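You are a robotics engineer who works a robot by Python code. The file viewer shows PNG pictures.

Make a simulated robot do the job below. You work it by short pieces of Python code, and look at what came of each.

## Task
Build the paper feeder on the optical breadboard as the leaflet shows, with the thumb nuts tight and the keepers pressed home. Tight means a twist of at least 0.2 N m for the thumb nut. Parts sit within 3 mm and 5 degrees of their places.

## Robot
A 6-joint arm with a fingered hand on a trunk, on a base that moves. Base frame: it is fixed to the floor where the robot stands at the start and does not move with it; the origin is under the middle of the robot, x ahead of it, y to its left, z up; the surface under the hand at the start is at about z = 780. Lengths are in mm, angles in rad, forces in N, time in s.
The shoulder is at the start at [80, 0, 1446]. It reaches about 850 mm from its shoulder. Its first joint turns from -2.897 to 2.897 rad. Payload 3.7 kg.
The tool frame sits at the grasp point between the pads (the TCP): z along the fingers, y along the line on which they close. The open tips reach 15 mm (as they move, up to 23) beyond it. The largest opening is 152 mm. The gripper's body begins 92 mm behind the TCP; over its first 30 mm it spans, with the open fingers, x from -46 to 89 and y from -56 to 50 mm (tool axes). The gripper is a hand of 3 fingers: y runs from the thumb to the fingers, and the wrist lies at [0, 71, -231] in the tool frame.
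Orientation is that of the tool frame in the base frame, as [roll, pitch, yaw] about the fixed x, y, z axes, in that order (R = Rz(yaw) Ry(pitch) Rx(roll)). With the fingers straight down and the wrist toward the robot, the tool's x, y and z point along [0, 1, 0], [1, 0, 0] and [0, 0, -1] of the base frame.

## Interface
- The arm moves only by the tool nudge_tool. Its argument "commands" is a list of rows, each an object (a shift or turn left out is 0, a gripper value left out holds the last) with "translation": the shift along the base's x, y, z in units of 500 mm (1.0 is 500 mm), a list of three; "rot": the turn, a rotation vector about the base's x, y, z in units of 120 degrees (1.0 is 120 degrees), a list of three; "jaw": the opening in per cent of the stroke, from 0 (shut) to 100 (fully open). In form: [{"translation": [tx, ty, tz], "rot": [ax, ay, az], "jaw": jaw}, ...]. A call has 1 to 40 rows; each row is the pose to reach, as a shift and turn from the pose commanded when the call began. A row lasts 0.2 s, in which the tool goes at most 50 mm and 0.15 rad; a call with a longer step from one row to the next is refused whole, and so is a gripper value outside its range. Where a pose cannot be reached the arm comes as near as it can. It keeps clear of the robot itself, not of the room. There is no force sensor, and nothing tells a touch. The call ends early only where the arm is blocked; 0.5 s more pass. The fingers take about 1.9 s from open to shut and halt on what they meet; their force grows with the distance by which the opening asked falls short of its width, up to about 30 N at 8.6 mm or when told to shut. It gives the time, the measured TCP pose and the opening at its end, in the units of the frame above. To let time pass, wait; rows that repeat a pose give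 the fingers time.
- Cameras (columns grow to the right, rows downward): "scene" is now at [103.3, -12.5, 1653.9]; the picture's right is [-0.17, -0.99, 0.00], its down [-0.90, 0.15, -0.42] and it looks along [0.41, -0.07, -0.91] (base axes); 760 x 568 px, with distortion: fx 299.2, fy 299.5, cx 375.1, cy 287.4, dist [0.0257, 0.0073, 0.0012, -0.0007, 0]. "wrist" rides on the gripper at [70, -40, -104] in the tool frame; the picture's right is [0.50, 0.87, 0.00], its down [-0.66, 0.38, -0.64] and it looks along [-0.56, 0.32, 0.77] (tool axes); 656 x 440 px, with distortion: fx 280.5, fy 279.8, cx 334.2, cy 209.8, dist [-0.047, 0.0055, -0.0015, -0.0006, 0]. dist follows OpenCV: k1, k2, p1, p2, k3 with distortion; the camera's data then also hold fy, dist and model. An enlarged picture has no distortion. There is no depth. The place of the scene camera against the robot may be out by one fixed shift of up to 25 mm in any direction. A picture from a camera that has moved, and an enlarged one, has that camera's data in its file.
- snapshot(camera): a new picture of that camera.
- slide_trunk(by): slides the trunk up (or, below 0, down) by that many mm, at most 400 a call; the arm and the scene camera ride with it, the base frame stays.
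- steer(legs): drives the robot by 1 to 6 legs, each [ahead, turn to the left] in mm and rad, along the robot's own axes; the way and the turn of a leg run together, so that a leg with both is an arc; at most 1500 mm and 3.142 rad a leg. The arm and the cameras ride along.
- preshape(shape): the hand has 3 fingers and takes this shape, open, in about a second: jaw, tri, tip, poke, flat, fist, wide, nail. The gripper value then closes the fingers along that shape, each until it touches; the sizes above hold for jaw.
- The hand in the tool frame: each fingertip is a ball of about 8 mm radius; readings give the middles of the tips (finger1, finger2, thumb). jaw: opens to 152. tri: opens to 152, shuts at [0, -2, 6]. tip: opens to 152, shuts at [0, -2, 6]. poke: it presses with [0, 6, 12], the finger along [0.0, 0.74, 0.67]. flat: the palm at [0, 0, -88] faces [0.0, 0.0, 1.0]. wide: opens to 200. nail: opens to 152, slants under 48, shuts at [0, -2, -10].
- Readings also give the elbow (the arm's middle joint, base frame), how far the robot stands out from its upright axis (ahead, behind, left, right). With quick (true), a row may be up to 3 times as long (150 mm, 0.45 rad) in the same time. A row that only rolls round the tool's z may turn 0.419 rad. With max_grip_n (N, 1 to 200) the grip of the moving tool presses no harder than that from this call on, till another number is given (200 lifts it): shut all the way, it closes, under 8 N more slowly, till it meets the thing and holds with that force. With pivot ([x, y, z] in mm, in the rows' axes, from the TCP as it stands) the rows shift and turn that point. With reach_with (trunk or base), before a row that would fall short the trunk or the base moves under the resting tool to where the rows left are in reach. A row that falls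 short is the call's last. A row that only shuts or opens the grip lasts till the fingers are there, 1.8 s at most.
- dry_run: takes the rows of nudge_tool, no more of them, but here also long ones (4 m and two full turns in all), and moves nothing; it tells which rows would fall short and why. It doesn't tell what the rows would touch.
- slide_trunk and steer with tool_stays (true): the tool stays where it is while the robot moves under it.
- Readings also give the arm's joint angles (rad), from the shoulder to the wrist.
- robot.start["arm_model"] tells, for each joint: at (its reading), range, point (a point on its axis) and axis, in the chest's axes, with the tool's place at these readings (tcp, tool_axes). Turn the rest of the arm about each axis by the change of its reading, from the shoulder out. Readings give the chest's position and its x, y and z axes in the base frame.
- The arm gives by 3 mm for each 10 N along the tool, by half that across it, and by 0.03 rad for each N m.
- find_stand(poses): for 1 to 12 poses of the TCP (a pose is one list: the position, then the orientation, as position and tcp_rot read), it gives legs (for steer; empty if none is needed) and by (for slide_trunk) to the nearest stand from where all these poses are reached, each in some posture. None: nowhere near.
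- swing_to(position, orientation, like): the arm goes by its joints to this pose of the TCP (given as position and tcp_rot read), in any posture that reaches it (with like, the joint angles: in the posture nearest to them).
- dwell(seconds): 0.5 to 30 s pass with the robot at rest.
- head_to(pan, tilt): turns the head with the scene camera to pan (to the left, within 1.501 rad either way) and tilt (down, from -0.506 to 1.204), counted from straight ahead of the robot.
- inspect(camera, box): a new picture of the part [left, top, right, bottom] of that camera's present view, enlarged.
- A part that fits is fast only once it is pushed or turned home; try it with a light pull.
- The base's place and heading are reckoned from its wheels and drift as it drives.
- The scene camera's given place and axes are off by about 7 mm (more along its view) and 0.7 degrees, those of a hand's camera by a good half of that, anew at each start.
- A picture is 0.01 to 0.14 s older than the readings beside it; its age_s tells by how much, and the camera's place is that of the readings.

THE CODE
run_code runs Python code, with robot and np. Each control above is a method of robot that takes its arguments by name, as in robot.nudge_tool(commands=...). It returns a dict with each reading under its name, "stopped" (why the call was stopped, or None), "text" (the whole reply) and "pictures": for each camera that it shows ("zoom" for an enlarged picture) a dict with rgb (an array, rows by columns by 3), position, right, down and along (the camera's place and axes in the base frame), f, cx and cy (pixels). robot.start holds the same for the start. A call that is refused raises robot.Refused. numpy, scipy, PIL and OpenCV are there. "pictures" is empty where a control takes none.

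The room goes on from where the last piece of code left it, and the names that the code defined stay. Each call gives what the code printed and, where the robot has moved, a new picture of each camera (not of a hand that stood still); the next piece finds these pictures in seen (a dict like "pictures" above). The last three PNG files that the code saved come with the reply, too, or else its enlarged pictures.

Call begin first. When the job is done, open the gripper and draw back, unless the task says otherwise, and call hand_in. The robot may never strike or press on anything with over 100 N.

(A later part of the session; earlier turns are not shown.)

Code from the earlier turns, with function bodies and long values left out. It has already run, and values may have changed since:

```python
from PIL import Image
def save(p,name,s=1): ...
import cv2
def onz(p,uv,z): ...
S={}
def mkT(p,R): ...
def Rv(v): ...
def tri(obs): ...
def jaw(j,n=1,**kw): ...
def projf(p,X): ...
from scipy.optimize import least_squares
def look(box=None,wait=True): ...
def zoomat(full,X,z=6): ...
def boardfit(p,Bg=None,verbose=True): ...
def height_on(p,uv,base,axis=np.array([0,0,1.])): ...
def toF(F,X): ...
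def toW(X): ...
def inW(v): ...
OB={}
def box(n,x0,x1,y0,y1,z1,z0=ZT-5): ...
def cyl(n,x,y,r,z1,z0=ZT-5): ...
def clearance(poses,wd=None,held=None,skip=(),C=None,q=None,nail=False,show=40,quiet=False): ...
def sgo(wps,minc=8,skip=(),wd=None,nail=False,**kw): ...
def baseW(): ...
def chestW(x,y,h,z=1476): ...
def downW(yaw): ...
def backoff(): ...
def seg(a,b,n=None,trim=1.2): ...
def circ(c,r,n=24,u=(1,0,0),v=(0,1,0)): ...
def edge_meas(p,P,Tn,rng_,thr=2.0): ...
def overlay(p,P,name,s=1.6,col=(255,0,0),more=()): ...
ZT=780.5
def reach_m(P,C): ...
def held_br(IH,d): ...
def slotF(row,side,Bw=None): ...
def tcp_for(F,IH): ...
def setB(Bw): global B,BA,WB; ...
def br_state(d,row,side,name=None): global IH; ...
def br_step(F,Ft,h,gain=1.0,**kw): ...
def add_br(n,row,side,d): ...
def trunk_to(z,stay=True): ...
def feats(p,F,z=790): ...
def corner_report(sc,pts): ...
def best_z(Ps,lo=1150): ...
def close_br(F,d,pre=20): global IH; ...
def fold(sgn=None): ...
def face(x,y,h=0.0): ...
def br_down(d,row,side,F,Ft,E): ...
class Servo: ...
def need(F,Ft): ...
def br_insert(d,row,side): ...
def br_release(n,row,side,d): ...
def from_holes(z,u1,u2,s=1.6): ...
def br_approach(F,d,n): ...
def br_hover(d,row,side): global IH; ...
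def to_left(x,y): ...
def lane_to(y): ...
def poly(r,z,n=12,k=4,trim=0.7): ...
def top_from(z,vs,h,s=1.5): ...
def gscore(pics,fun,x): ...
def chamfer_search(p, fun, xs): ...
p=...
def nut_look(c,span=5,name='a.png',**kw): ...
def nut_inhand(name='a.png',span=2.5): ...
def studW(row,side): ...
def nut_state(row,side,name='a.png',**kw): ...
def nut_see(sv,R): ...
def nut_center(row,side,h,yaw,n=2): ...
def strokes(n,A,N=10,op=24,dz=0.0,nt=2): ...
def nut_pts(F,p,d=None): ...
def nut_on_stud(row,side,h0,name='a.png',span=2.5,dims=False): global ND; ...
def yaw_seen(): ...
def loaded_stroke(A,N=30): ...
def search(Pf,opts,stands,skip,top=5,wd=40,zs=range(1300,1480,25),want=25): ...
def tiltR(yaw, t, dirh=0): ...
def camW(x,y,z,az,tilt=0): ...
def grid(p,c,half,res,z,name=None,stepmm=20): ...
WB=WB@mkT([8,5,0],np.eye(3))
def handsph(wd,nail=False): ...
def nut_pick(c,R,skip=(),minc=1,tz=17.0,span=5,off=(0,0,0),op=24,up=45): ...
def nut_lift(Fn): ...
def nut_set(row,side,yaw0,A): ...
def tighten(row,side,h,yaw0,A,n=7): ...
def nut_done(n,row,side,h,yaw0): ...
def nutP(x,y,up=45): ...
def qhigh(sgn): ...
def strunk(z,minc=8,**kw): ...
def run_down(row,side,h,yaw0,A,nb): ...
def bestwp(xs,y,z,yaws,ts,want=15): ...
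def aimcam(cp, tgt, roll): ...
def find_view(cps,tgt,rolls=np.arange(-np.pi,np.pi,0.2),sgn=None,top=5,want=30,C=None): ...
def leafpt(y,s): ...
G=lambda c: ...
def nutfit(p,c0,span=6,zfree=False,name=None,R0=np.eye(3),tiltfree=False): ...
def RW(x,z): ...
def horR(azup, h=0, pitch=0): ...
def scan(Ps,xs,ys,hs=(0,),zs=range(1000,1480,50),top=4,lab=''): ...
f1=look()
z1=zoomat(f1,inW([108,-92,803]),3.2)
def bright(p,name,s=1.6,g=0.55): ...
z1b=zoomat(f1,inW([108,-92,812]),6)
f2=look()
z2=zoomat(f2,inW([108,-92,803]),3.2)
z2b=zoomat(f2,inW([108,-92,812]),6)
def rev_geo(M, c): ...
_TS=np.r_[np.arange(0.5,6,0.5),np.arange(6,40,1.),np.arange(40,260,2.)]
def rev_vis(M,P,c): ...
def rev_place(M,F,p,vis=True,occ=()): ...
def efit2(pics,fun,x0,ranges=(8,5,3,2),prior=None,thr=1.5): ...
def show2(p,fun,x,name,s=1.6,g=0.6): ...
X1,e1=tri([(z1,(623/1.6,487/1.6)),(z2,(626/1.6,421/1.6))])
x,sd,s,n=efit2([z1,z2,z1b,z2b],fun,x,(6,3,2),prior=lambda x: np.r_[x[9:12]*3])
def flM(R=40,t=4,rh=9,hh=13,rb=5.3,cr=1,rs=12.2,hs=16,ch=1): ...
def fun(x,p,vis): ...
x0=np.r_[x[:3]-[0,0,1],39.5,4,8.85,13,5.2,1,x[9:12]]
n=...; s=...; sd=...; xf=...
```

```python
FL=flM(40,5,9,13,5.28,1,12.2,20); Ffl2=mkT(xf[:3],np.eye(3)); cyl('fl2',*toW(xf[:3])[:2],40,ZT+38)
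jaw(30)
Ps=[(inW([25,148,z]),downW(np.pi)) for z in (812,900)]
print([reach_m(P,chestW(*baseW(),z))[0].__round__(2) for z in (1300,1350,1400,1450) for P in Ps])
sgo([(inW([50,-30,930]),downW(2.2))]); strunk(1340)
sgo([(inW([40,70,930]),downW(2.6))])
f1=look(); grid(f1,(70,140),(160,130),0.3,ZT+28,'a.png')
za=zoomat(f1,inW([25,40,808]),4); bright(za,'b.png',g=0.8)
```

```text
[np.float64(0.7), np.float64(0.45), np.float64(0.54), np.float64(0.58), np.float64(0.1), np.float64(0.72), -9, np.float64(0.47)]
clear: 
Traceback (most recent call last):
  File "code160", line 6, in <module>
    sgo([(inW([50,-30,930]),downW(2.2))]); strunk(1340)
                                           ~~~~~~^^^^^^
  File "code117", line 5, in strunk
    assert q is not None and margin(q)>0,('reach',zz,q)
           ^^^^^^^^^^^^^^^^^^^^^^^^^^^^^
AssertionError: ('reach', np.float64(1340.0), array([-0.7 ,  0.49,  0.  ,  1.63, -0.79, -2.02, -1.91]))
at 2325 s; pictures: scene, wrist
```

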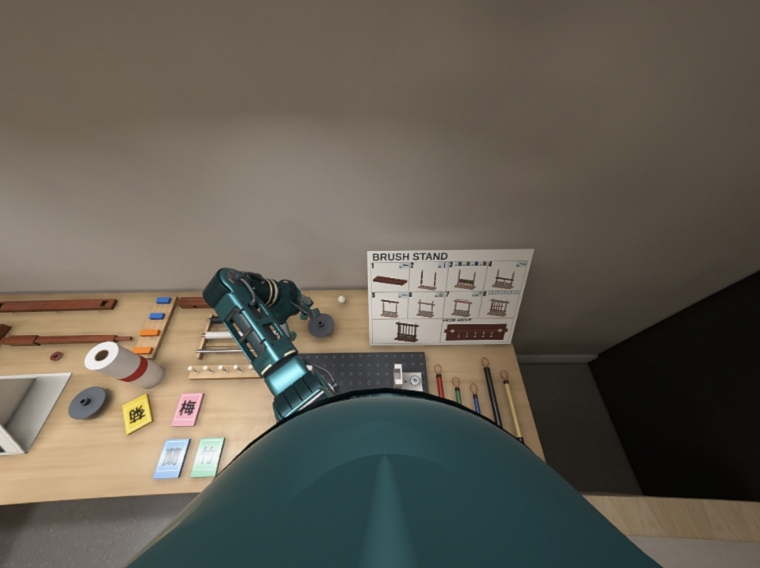

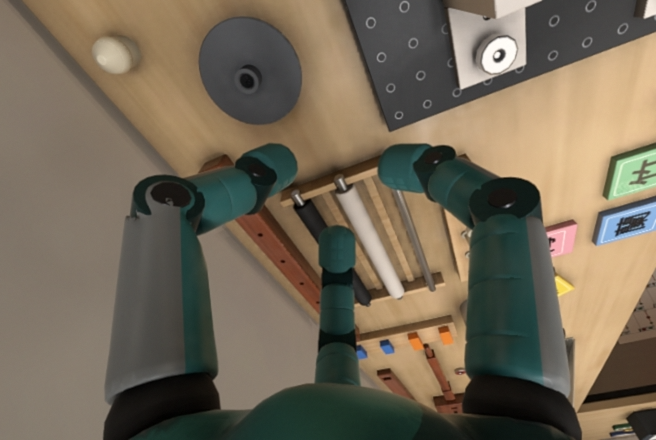

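```python
sgo([(inW([40,130,930]),downW(3.0))]); strunk(1360)
f1=look(); grid(f1,(60,140),(160,130),0.3,ZT+28,'a.png')
za=zoomat(f1,inW([25,35,808]),5); bright(za,'b.png',g=0.8)
sgo([(inW([30,240,930]),downW(3.14))],minc=10)
f2=look(); zb=zoomat(f2,inW([25,262,808]),5); bright(zb,'c.png',g=0.8)
```

```text
clear: 
clear:
at 2331 s; pictures: scene, wrist, a.png, b.png, c.png
```

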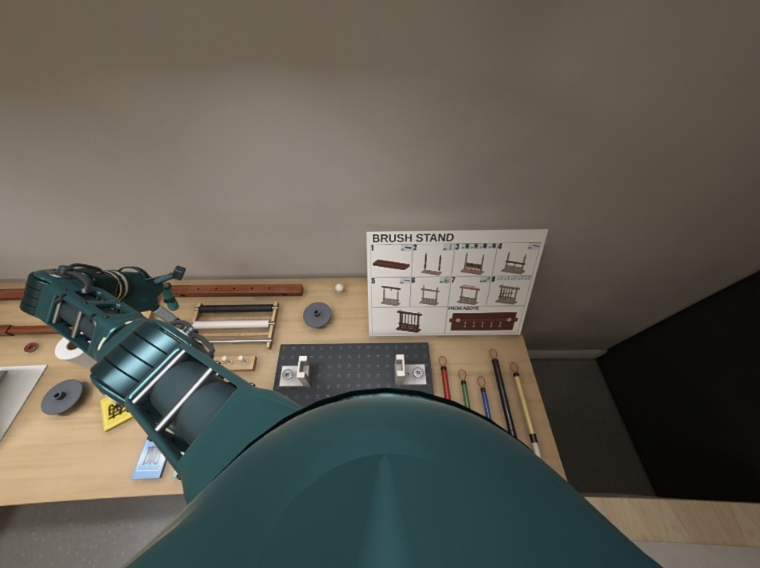

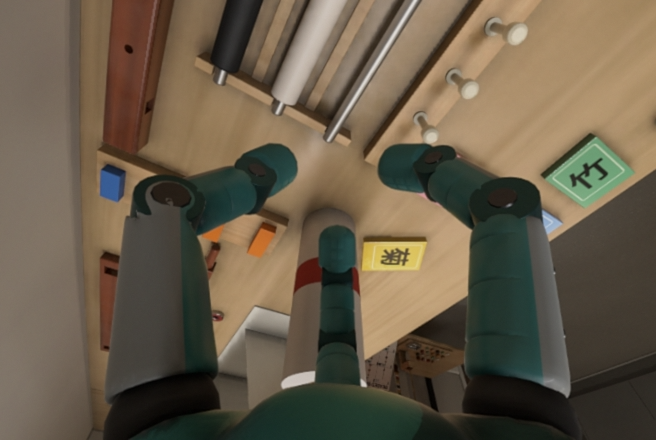

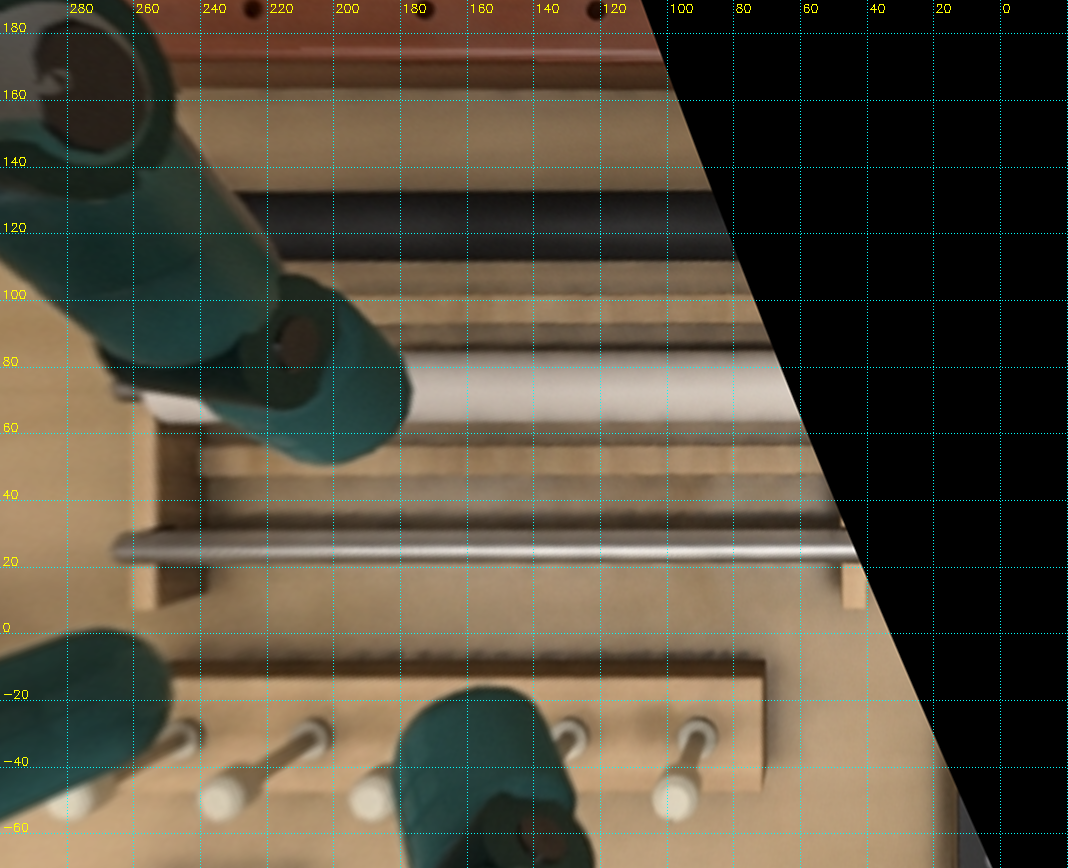

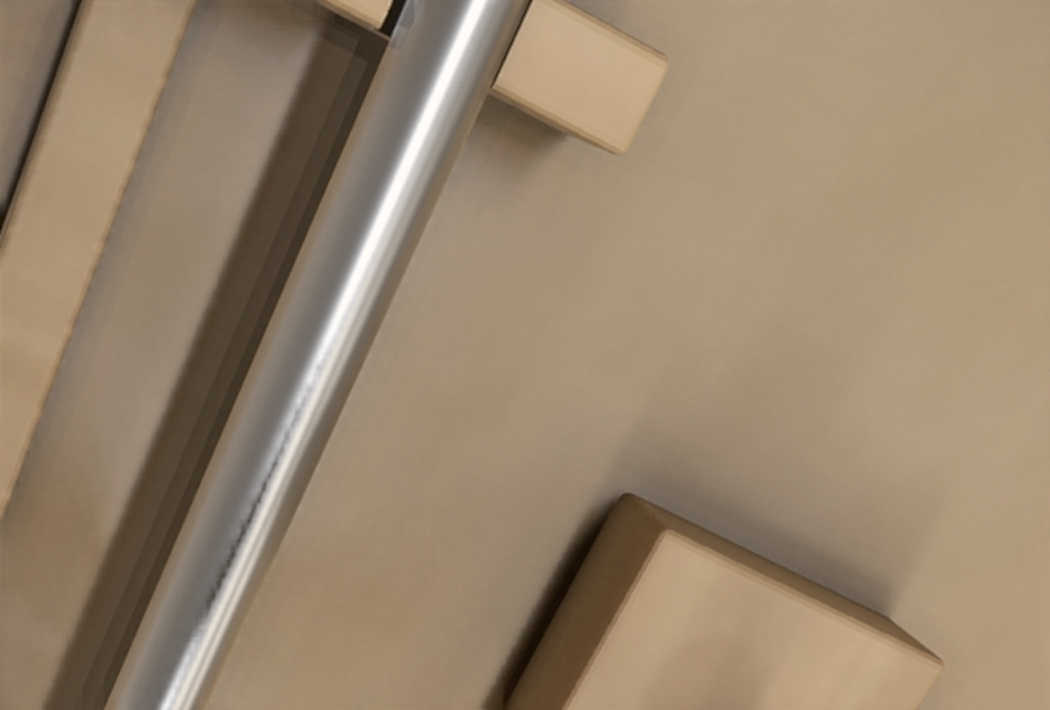

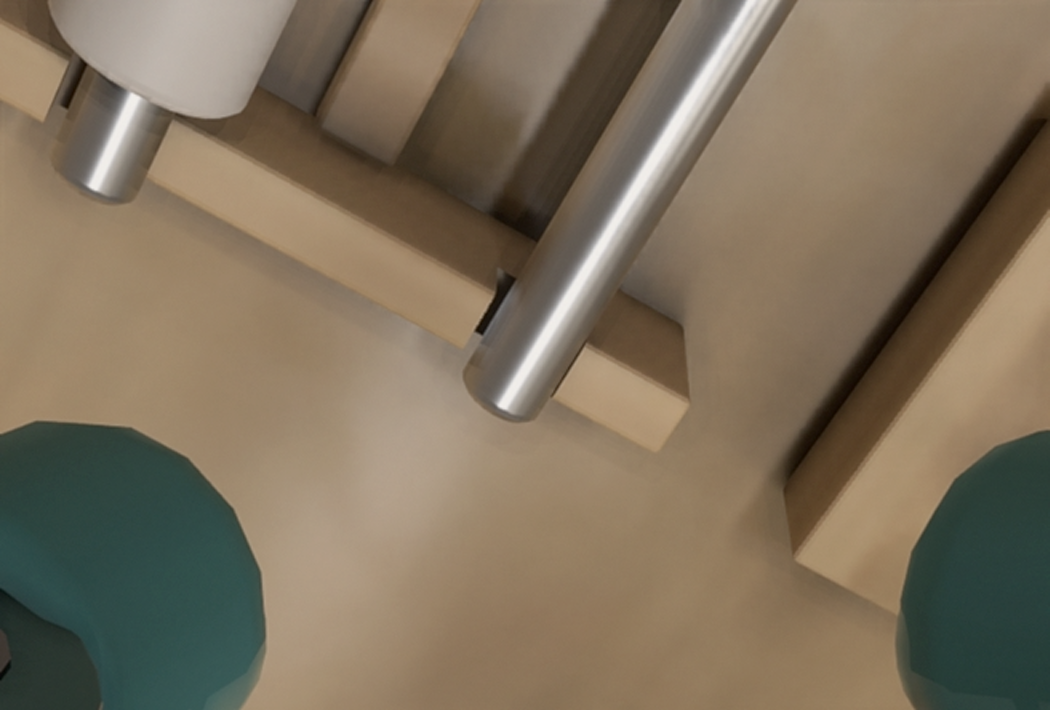

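```python
zb2=zoomat(f2,inW([95,255,808]),4)
sgo([(inW([35,30,930]),downW(3.0))],minc=10)
f3=look(); zc_=zoomat(f3,inW([25,35,808]),5); zc2=zoomat(f3,inW([95,42,808]),4); bright(zc_,'a.png',g=0.8); bright(zc2,'b.png',g=0.8); bright(zb2,'c.png',g=0.8)
```

```text
clear:
at 2333 s; pictures: scene, wrist, a.png, b.png, c.png
```

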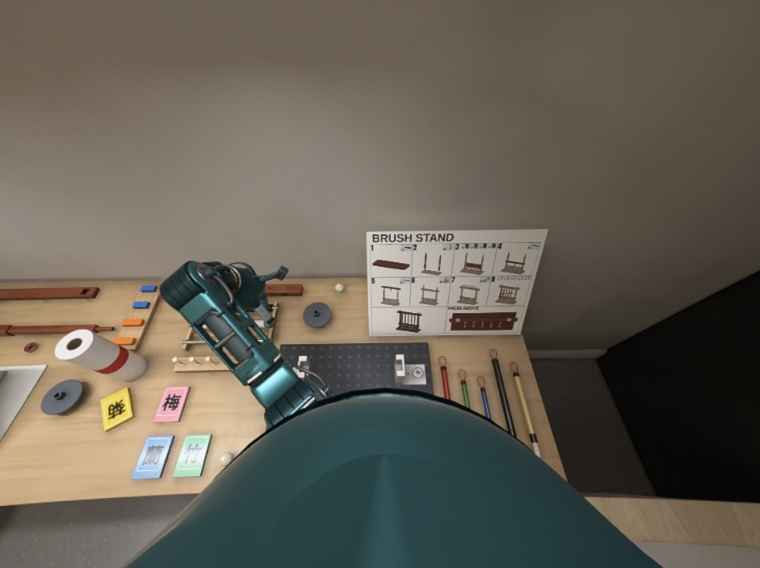

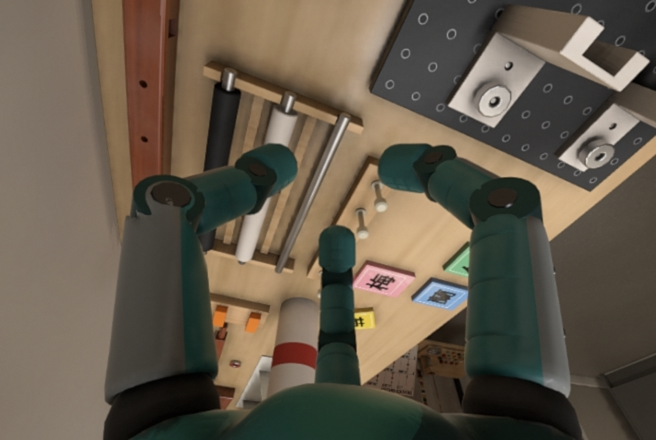

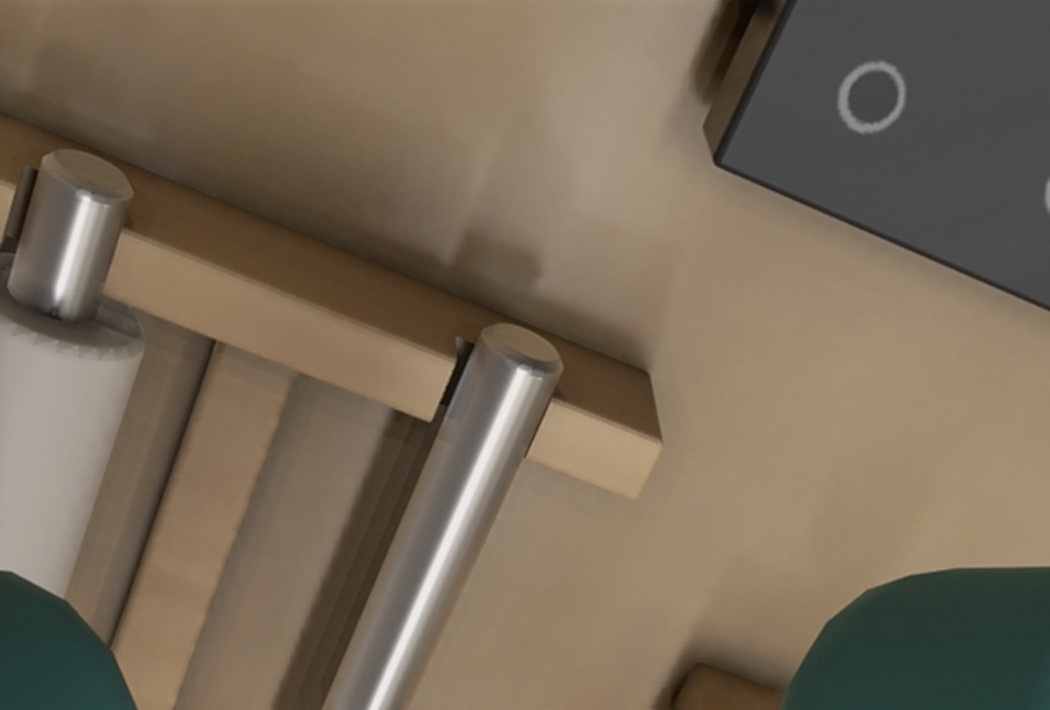

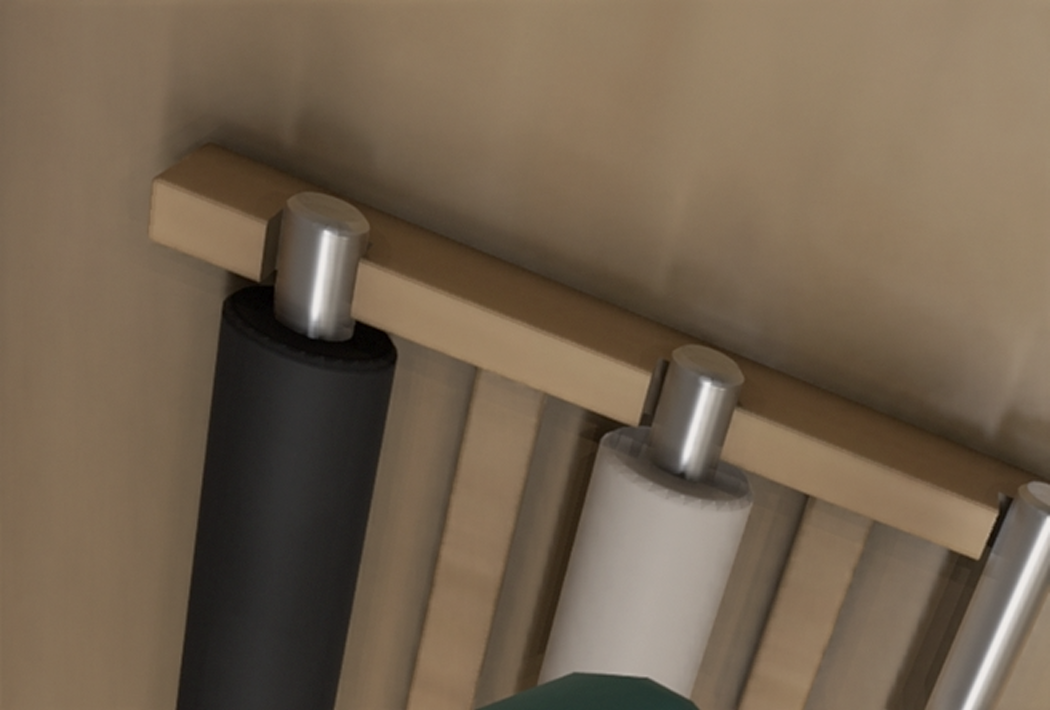

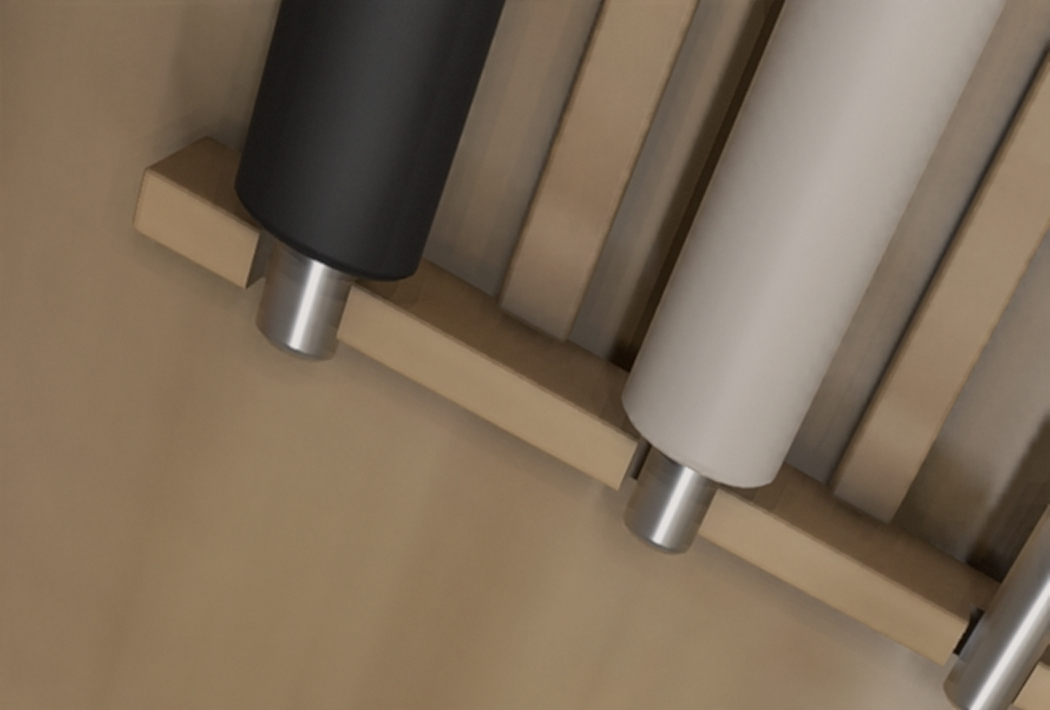

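```python
def axF(a,b):
    a=np.array(a,float);b=np.array(b,float); z=(b-a)/np.linalg.norm(b-a); x=np.cross([0,0,1.],z) if abs(z[2])<0.9 else np.cross(z,np.cross([1.,0,0],z)); x/=np.linalg.norm(x); return mkT((a+b)/2,np.array([x,np.cross(z,x),z]).T)
def shM(L=236,r=5,c=0.7,n=50):
    return dict(cir=[(r-c,L/2,20),(r,L/2-c,20),(r-c,-L/2,20),(r,-L/2+c,20)],sil=[(r,-L/2+c,L/2-c,n)],sol=[(0,r,-L/2+c,L/2-c),(0,r-c,-L/2,L/2)])
def dF(F,x): return F@mkT(x[:3],Rv([x[3],x[4],0]))
E1,e=tri([(f2,(328,137)),(f3,(279,268))]); print('far end',toW(E1),e)
zE=toW(E1)[2]
E0=onz(zc_,(521/1.6,347/1.6),zE); print('near end',toW(E0))
F0=axF(E0,E1)
fun=lambda x,p,vis: rev_place(shM(x[5]),dF(F0,x),p,vis)
x,sd,s,n=efit2([f1,f2,f3],fun,np.r_[0,0,0,0,0,np.linalg.norm(E1-E0)],(4,3,2))
x,sd,s,n=efit2([f1,f2,f3,za,zb,zc_],fun,x,(8,5,3,2))
Fs=dF(F0,x); print(toW(Fs[:3,3]),WB[:3,:3].T@Fs[:3,2],x[5],sd.round(3),s,n); show2(zb,fun,x,'a.png',g=0.8); show2(zc_,fun,x,'b.png',g=0.8)
print('rail corner',[toW(onz(zc_,(662/1.6,441/1.6),z)).round(1) for z in (805,810,815)],height_on.__doc__)
print('peg',tri([(f2,(515,33)),(f3,(361,232))]),toW(tri([(f2,(515,33)),(f3,(361,232))])[0]))
save(f1,'c.png',1.6)
```

```text
far end [ 23.02 269.79 795.52] [0.2, 0.2]
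near end [ 23.38  38.07 795.52]
[ 23.51 154.2  797.93] [-0.    1.    0.01] 234.85787580519198 [0.09 0.45 0.18 0.   0.   0.31] 381.5437865732253 848
rail corner [array([  6.3,  38.7, 805. ]), array([  7.7,  36.8, 810. ]), array([  9.,  35., 815.])] None
peg (array([ 486.14, -312.14,  833.04]), [0.6, 0.6]) [-33.96 131.98 833.04]
at 2333 s; pictures: a.png, b.png, c.png
```

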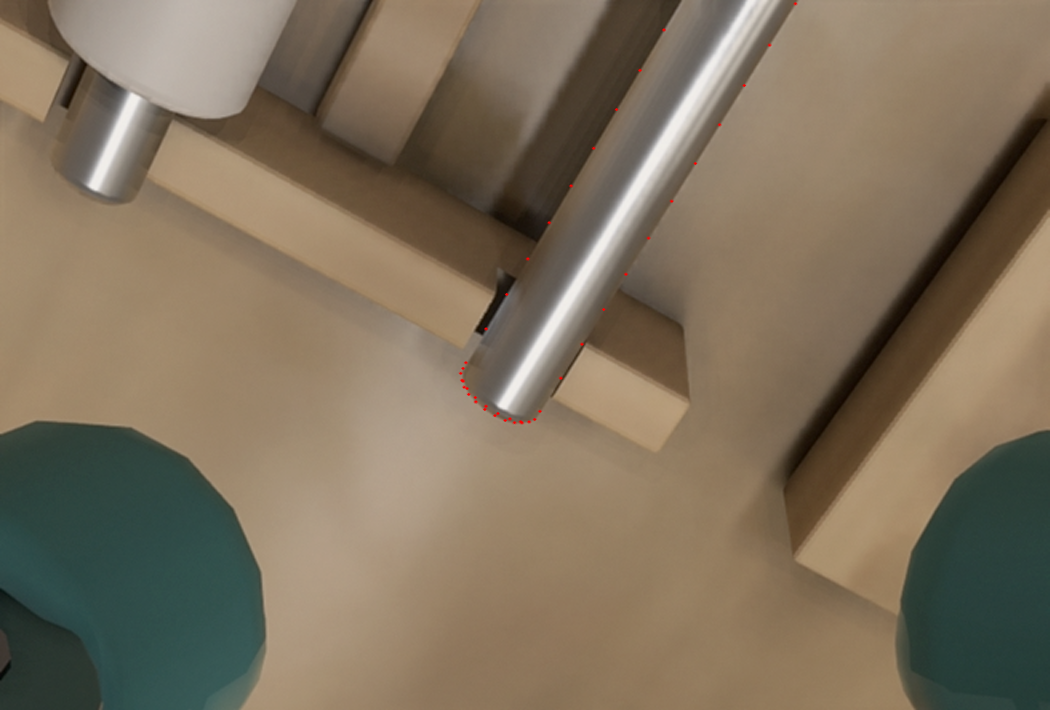

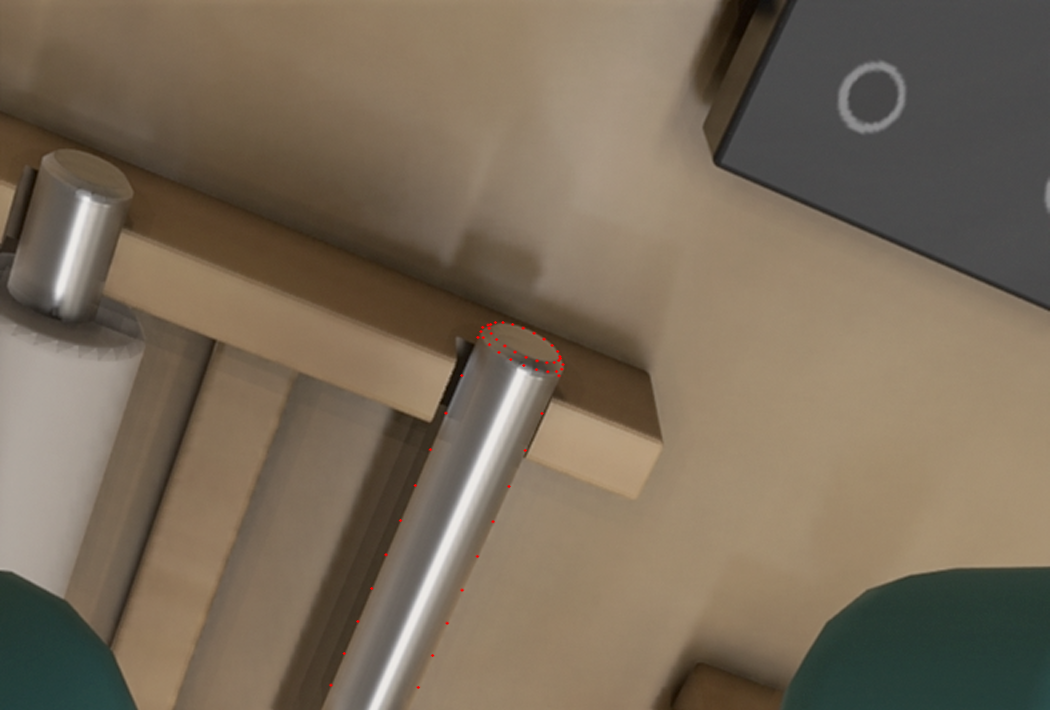

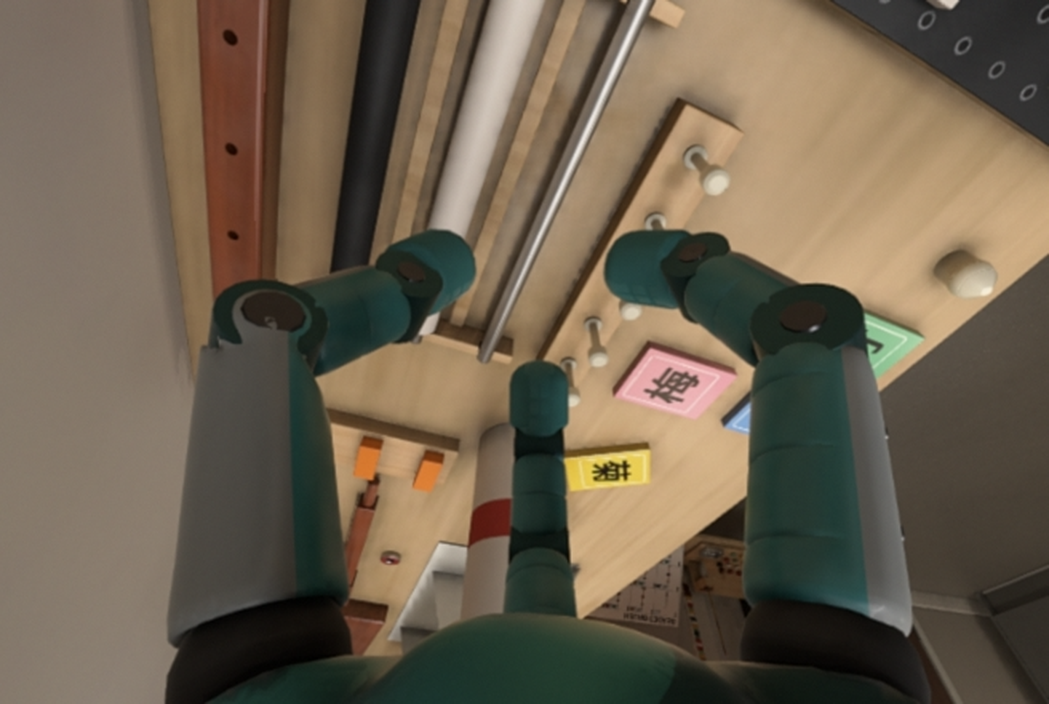

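```python
OB.pop('rrack',None)
box('rail0',6,150,42,52,ZT+20); box('rail1',6,150,256,266,ZT+20); box('strut0',48,62,50,258,ZT+9); box('strut1',95,112,50,258,ZT+9)
box('shaft',18.5,28.5,36,273,803.5); box('white',65,87,36,273,809.5); box('black',116,140,36,273,810)
OB.pop('pegs'); box('pegb',-52,-12,65,272,ZT+14); box('pegs',-42,-26,84,256,836)
SHAFT=lambda off=0: np.array([[x+off,-4,6,6] for x in np.linspace(-113,113,16)])
for yaw in (np.pi,0):
    for wd in (26,30,34): print(yaw,wd,end=' '); clearance([(inW([23.5+(-4 if yaw else 4),154,798+6]),downW(yaw))],wd=wd,skip=['shaft'],show=20)
out=[]
for h in np.arange(-1.6,1.7,0.2):
    R=horR(0,h); Ps=[(inW([99.5,-80,z])-R@[0,-4,6],R) for z in (898.5,950)]
    for z in range(1100,1480,50):
        C=S['C'].copy(); C[2,3]=z; m=min(reach_m(P,C)[0] for P in Ps)
        if m>0.05: out.append((round(h,1),z,round(m,2),round(clearance(Ps,C=C,wd=30,quiet=True))))
print(out)
```

```text
3.141592653589793 26 clear: white 3(th1@0), strut0 3(th0@0), table 8(f10@0), pegs 11(f11@0), pegb 12(f10@0)
3.141592653589793 30 clear: white 2(th1@0), strut0 2(th0@0), table 8(f10@0), pegs 11(f21@0), pegb 12(f10@0)
3.141592653589793 34 clear: white 1(th1@0), strut0 1(th0@0), table 8(f10@0), pegs 11(f11@0), pegb 11(f20@0)
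0 26 clear: pegs -4(th1@0), strut0 5(f10@0), table 8(f10@0), pegb 8(th0@0), white 11(f21@0)
0 30 clear: pegs -5(th1@0), strut0 4(f20@0), pegb 7(th0@0), table 8(f10@0), white 11(f21@0)
0 34 clear: pegs -5(th1@0), strut0 4(f10@0), pegb 5(th0@0), table 8(f10@0), white 10(f11@0)
[(np.float64(-1.4), 1100, np.float64(0.16), -68), (np.float64(-1.2), 1100, np.float64(0.29), -79), (np.float64(-1.2), 1150, np.float64(0.12), -66), (np.float64(-1.0), 1100, np.float64(0.41), -74), (np.float64(-1.0), 1150, np.float64(0.24), -70), (np.float64(-0.8), 1100, np.float64(0.4), -81), (np.float64(-0.8), 1150, np.float64(0.35), -63), (np.float64(-0.8), 1200, np.float64(0.14), -51), (np.float64(-0.6), 1100, np.float64(0.28), -88), (np.float64(-0.6), 1150, np.float64(0.21), -58), (np.float64(-0.6), 1200, np.float64(0.18), -46), (np.float64(-0.6), 1400, np.float64(0.25), 14), (np.float64(-0.4), 1100, np.float64(0.16), -89), (np.float64(-0.4), 1150, np.float64(0.09), -46), (np.float64(-0.4), 1200, np.float64(0.06), -34), (np.float64(-0.4), 1400, np.float64(0.11), -15), (np.float64(-0.2), 1100, np.float64(0.07), -85), (np.float64(-0.0), 1450, np.float64(0.05), -30), (np.float64(0.2), 1450, np.float64(0.06), -7), (np.float64(0.4), 1100, np.float64(0.1), -86), (np.float64(0.4), 1450, np.float64(0.13), 0), (np.float64(0.6), 1100, np.float64(0.2), -86), (np.float64(0.6), 1150, np.float64(0.13), -53), (np.float64(0.6), 1200, np.float64(0.09), -33), (np.float64(0.6), 1250, np.float64(0.09), -31), (np.float64(0.6), 1300, np.float64(0.09), -31), (np.float64(0.6), 1350, np.float64(0.1), -31), (np.float64(0.6), 1400, np.float64(0.15), -31), (np.float64(0.8), 1100, np.float64(0.32), -85), (np.float64(0.8), 1150, np.float64(0.26), -58), (np.float64(0.8), 1200, np.float64(0.22), -49), (np.float64(0.8), 1250, np.float64(0.22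), -39), (np.float64(0.8), 1300, np.float64(0.22), -29), (np.float64(0.8), 1350, np.float64(0.24), -18), (np.float64(0.8), 1400, np.float64(0.27), -13), (np.float64(1.0), 1100, np.float64(0.17), -79), (np.float64(1.0), 1150, np.float64(0.14), -69), (np.float64(1.0), 1200, np.float64(0.12), -55), (np.float64(1.0), 1250, np.float64(0.11), -35), (np.float64(1.0), 1300, np.float64(0.11), -13), (np.float64(1.0), 1350, np.float64(0.12), 3)]
at 2333 s; pictures: none, as the robot has not moved
```

```python
def best_yaw(xy,zs,stand,yaws=None,tz=range(1250,1480,45),skip=(),wd=40,held=None,top=1,want=20,sgn=None,show=False):
    yaws=np.arange(-3.1,3.15,0.2) if yaws is None else yaws; out=[]
    for yw in yaws:
        Ps=[(inW([xy[0],xy[1],z]),downW(yw)) for z in zs]
        for z in tz:
            C=chestW(*stand,z); ms=[reach_m(P,C) for P in Ps]; m=min(a[0] for a in ms)
            if m>0.05 and (sgn is None or all(sgn*a[1][6]<0 for a in ms)): out.append([min(m,0.35),m,yw,z,Ps,C])
    out.sort(key=lambda a:-a[1]); res=[]
    for o in out[:40]:
        c=clearance(o[4],C=o[5],wd=wd,skip=skip,held=held,quiet=True); res.append((min(c,want)/want*0.5+o[0],round(o[1],2),round(c),round(o[2],2),o[3]))
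    res.sort(reverse=True); return [tuple(map(float,r[1:])) for r in res[:top]]
for stand in [(-409,-246,0),(-480,0,0),(-480,100,0),(-520,60,0),(-450,150,0)]:
    print(stand,'roll',best_yaw((-33,380),(940,1060),stand,skip=['roll'],wd=90),'place',best_yaw((-170,-187),(953,1060),stand,wd=90),'fl2',best_yaw((100,-80),(812,900),stand,skip=['fl2'],wd=30))
```

```text
(-409, -246, 0) roll [] place [] fl2 [(0.53, 16.0, 2.5, 1430.0)]
(-480, 0, 0) roll [(0.51, 120.0, -1.7, 1475.0)] place [(0.06, 86.0, 1.5, 1475.0)] fl2 [(0.61, 16.0, 2.3, 1385.0)]
(-480, 100, 0) roll [(0.42, 117.0, -1.9, 1475.0)] place [(0.22, 86.0, 1.5, 1475.0)] fl2 [(0.61, 16.0, 2.1, 1340.0)]
(-520, 60, 0) roll [(0.5, 115.0, 3.1, 1475.0)] place [(0.22, 90.0, -3.1, 1475.0)] fl2 [(0.56, 16.0, -2.7, 1295.0)]
(-450, 150, 0) roll [(0.32, 117.0, -1.9, 1475.0)] place [(0.27, 86.0, 1.5, 1475.0)] fl2 [(0.59, 16.0, -2.9, 1340.0)]
at 2333 s; pictures: none, as the robot has not moved
```

```python
sgo([(inW([-20,-20,1050]),tiltR(2.7,.1))]); fold(1); backoff(); lane_to(80); print(baseW())
r=robot.head_to(pan=1.2,tilt=0.95); p=robot.snapshot(camera='scene')['pictures']['scene']; save(p,'a.png',1.5); pback=p
r=robot.head_to(pan=0,tilt=1.0)
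print(toW(np.array(p['position'])), WB[:3,:3].T@p['along'])
face(-510,80)
```

```text
clear: 
wp [ 472. -464. 1050.] q [-0.87  0.44  2.17 -0.89 -2.09 -2.49] marg -0.08 elbow [ 265. -521. 1066.] wrist [ 393. -419. 1273.]
margin -0.08 jump 0.06
Traceback (most recent call last):
  File "code166", line 2, in <module>
    sgo([(inW([-20,-20,1050]),tiltR(2.7,.1))]); fold(1); backoff(); lane_to(80); print(baseW())
    ~~~^^^^^^^^^^^^^^^^^^^^^^^^^^^^^^^^^^^^^^^
  File "code42", line 52, in sgo
    return go(wps,**kw)
  File "code10", line 23, in go
    check(wps); raise Exception('path infeasible')
                ^^^^^^^^^^^^^^^^^^^^^^^^^^^^^^^^^^
Exception: path infeasible
at 2333 s; pictures: none, as the robot has not moved
```

```python
fold(1); backoff(); lane_to(80); print(baseW())
r=robot.head_to(pan=1.2,tilt=0.95); p=robot.snapshot(camera='scene')['pictures']['scene']; save(p,'a.png',1.5); pback=p
r=robot.head_to(pan=0,tilt=1.0)
print(toW(np.array(p['position'])), WB[:3,:3].T@p['along'])
face(-510,80)
```

```text
clear: 
[-623.08   76.77    1.58]
[-708.93  136.26 1697.3 ] [-0.54  0.2  -0.81]
reloc: 503 of 1936, turn 0.0040, shift [ 14.17 -11.45] at [-80. 173.] spread [137. 391.]
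reloc: 510 of 2009, turn 0.0005, shift [-3.97  0.56] at [-56.  97.] spread [147. 460.]
base W [-509.18   78.53   -0.07]
at 2358 s; pictures: scene, wrist, a.png
```

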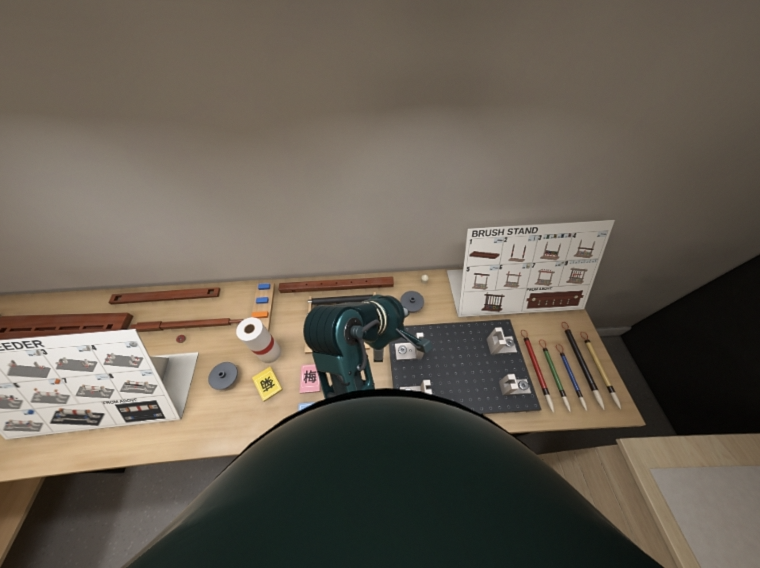

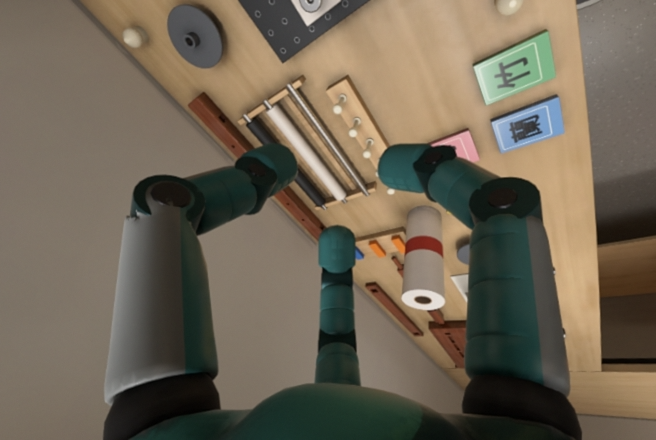

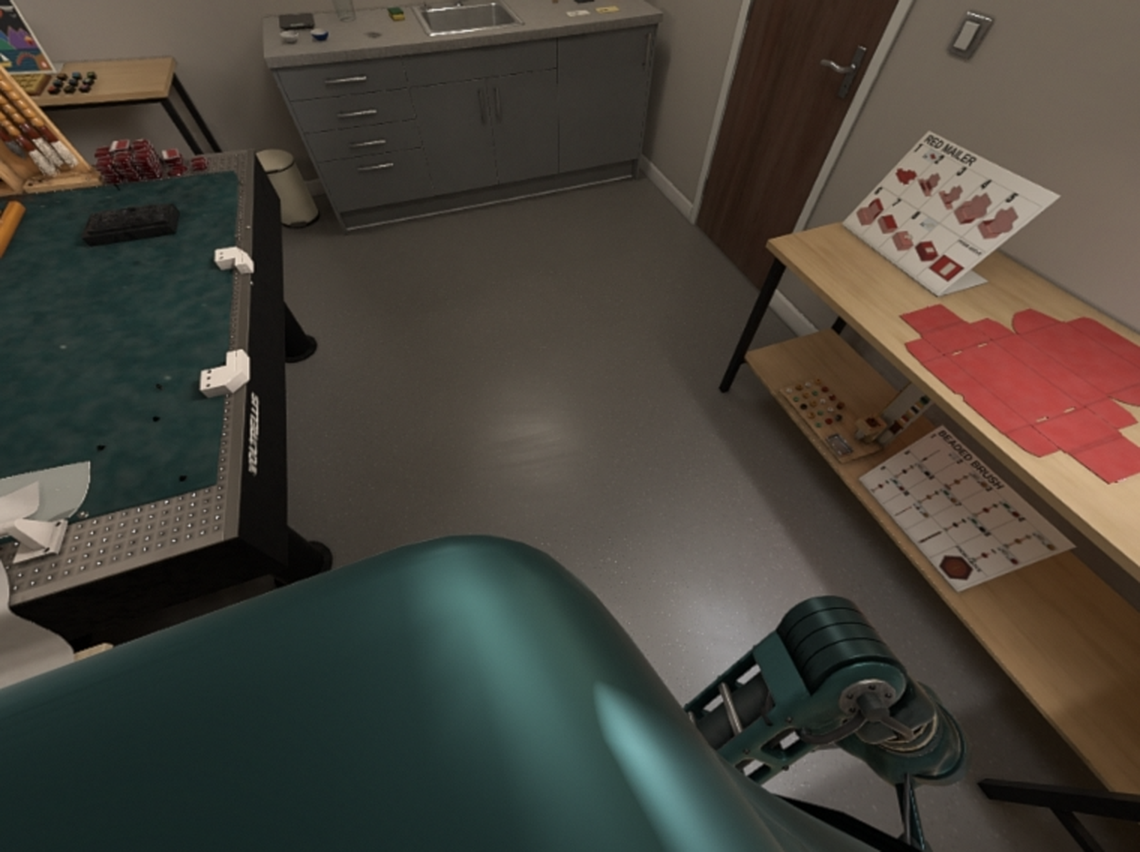

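```python
for z in (750,800,850): print('opt corner',toW(onz(pback,(238/1.5,538/1.5),z)).round(),toW(onz(pback,(12/1.5,600/1.5),z)).round(),toW(onz(pback,(250/1.5,152/1.5),z)).round())
print('foot',toW(onz(pback,(325/1.5,562/1.5),0)).round())
print(S['r'].keys()); 
stand=tuple(baseW())
print(best_yaw((-33,380),(940,1060),stand,skip=['roll'],wd=100,sgn=1,top=3),best_yaw((-170,-187),(953,1060),stand,wd=100,sgn=1,top=3))
```

```text
opt corner [-1335.  -375.   750.] [-1355.  -763.   750.] [-3279.  -375.   750.]
opt corner [-1303.  -347.   800.] [-1321.  -715.   800.] [-3144.  -347.   800.]
opt corner [-1270.  -320.   850.] [-1288.  -667.   850.] [-3009.  -319.   850.]
foot [-1601.  -485.     0.]
dict_keys(['stopped', 'text', 'time_s', 'position', 'tcp_rot', 'width', 'shape', 'fingertips', 'joint angles', 'elbow', 'trunk travel left (down, up)', 'robot x, y, heading', 'stands out', 'chest position', 'chest axes', 'head pan, tilt', 'pictures'])
[(0.47, 115.0, 3.1, 1475.0), (0.47, 115.0, -3.1, 1475.0), (0.39, 117.0, 2.9, 1475.0)] [(0.21, 86.0, 1.7, 1475.0), (0.19, 84.0, 1.5, 1475.0), (0.18, 87.0, 1.9, 1475.0)]
at 2358 s; pictures: none, as the robot has not moved
```

```python
print(S['r']['stands out'])
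box('optic',-3300,-1265,-2000,-315,870,0)
jaw(68)
sgo([(inW([-60,300,1070]),downW(2.7)),(inW([-33,380,1015]),downW(2.8))])
f1=look(); z1=zoomat(f1,inW([-33,380,960]),3); bright(z1,'a.png',g=1)
sgo([(inW([-10,350,1030]),downW(2.4))])
f2=look(); z2=zoomat(f2,inW([-33,380,960]),3); bright(z2,'b.png',g=1)
```

```text
[416.0, 268.0, 304.0, 304.0]
clear: roll 40(th0@24)
clear: roll 40(f20@0)
at 2364 s; pictures: scene, wrist, a.png, b.png
```

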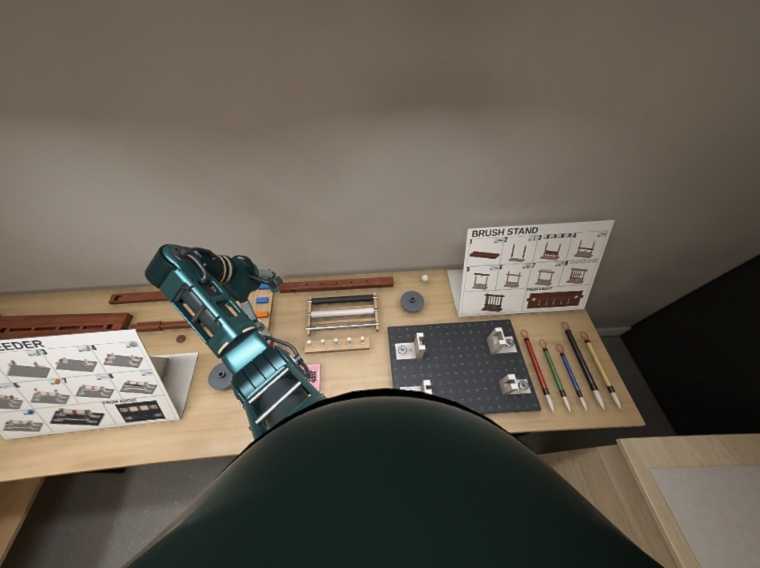

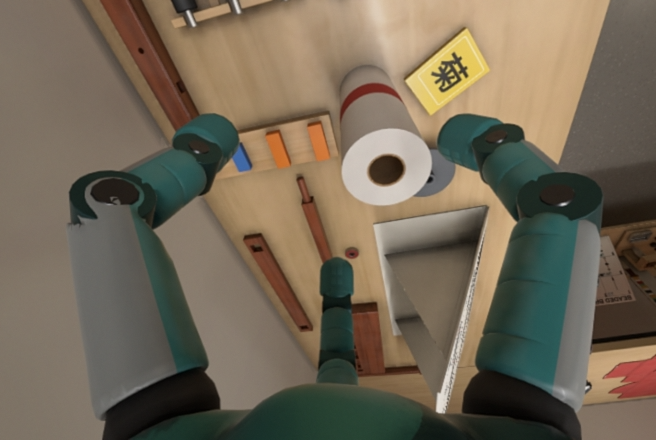

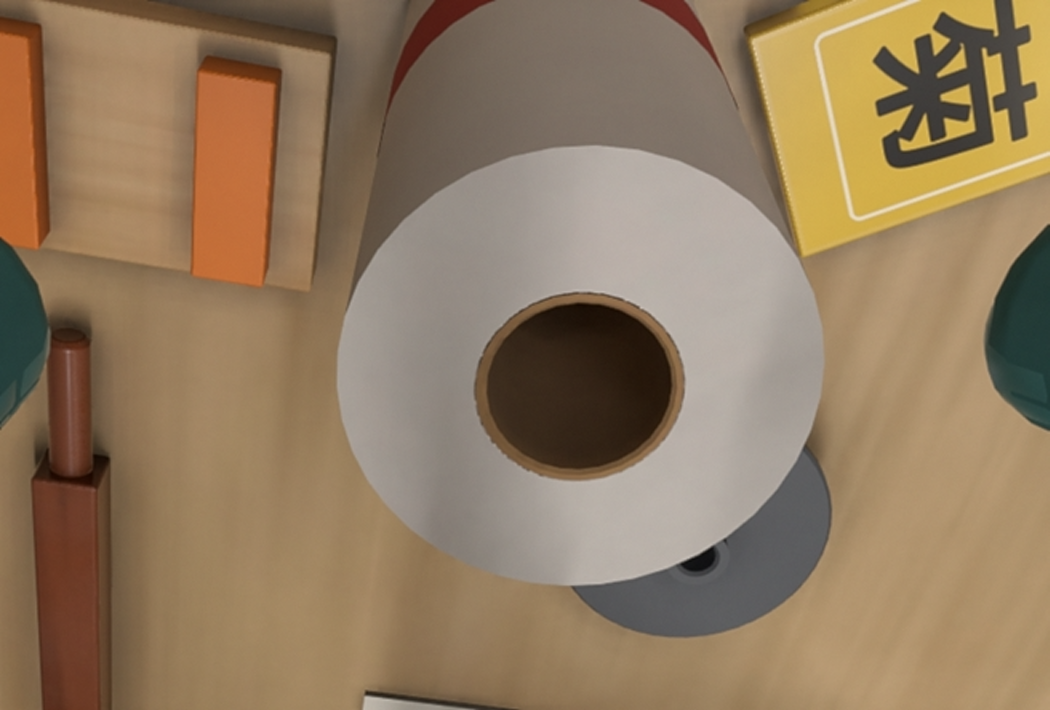

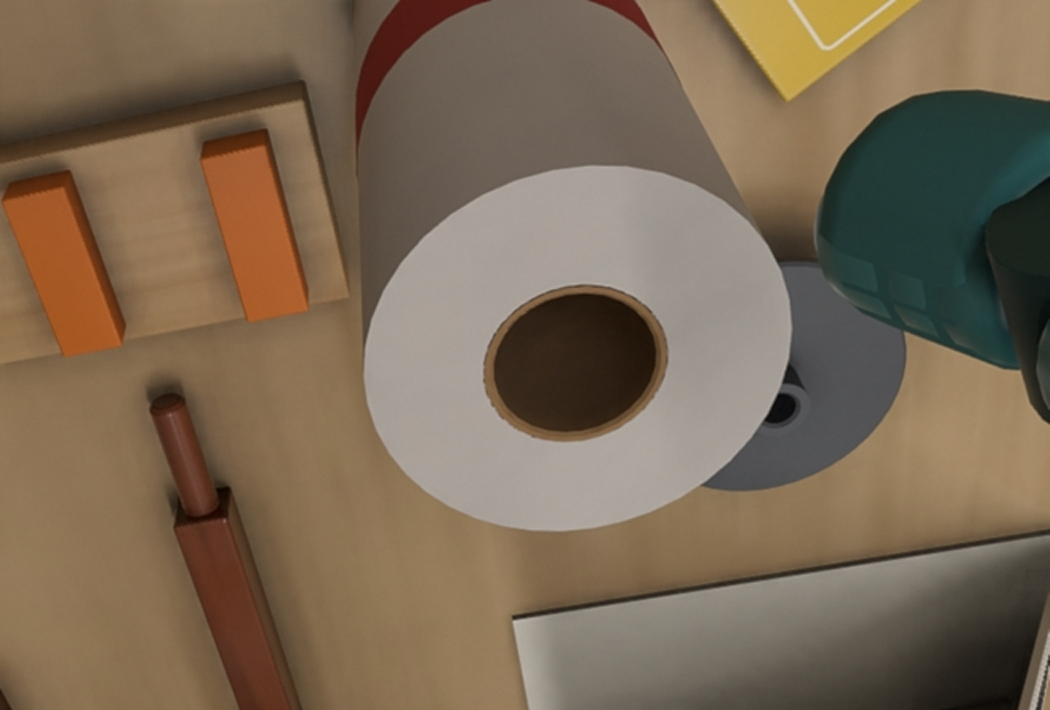

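```python
def rollM(R=33,L=180,ri=12.5,ro=14,bw=15,ch=0.6):
    cir=[]
    for s in (1,-1): cir+=[(R,s*L/2,56),(ri,s*(L/2-ch),28),(ro,s*L/2,28),(R+0.1,s*bw,40)]
    return dict(cir=cir,sil=[(R,-L/2,L/2,40)],sol=[(ri,R,-L/2+ch,L/2-ch),(ri+ch,R,-L/2,L/2)])
X,e=tri([(z1,(580/1.6,386/1.6)),(z2,(576/1.6,363/1.6))]); print(toW(X),e)
def fun(x,p,vis):
    k=0 if p is z1 or p is f1 else 1
    return rev_place(rollM(x[3],x[4],x[5],x[6],x[7]),mkT(x[:3]+(x[8:11] if k else 0)-[0,0,x[4]/2],np.eye(3)),p,vis)
x,sd,s,n=efit2([z1,z2,f1,f2],fun,np.r_[X,33,180,12.5,14,15,0,0,0],(6,4,2),prior=lambda x: np.r_[x[8:11]*2])
print(toW(x[:3]),x[3:],sd.round(2),s,n); show2(z1,fun,x,'a.png',g=1); show2(f2,fun,x,'b.png',g=1); xr=x
```

```text
[-41.36 382.01 960.91] [0.2, 0.2]
[-41.08 382.36 961.46] [ 32.9  180.68  12.6   14.27  14.74  -0.01   0.01  -0.1 ] [0.08 0.65 1.19 0.24 1.38 0.09 0.11 0.24 0.13 0.2  0.13] 728.5254875143472 998
at 2364 s; pictures: a.png, b.png
```

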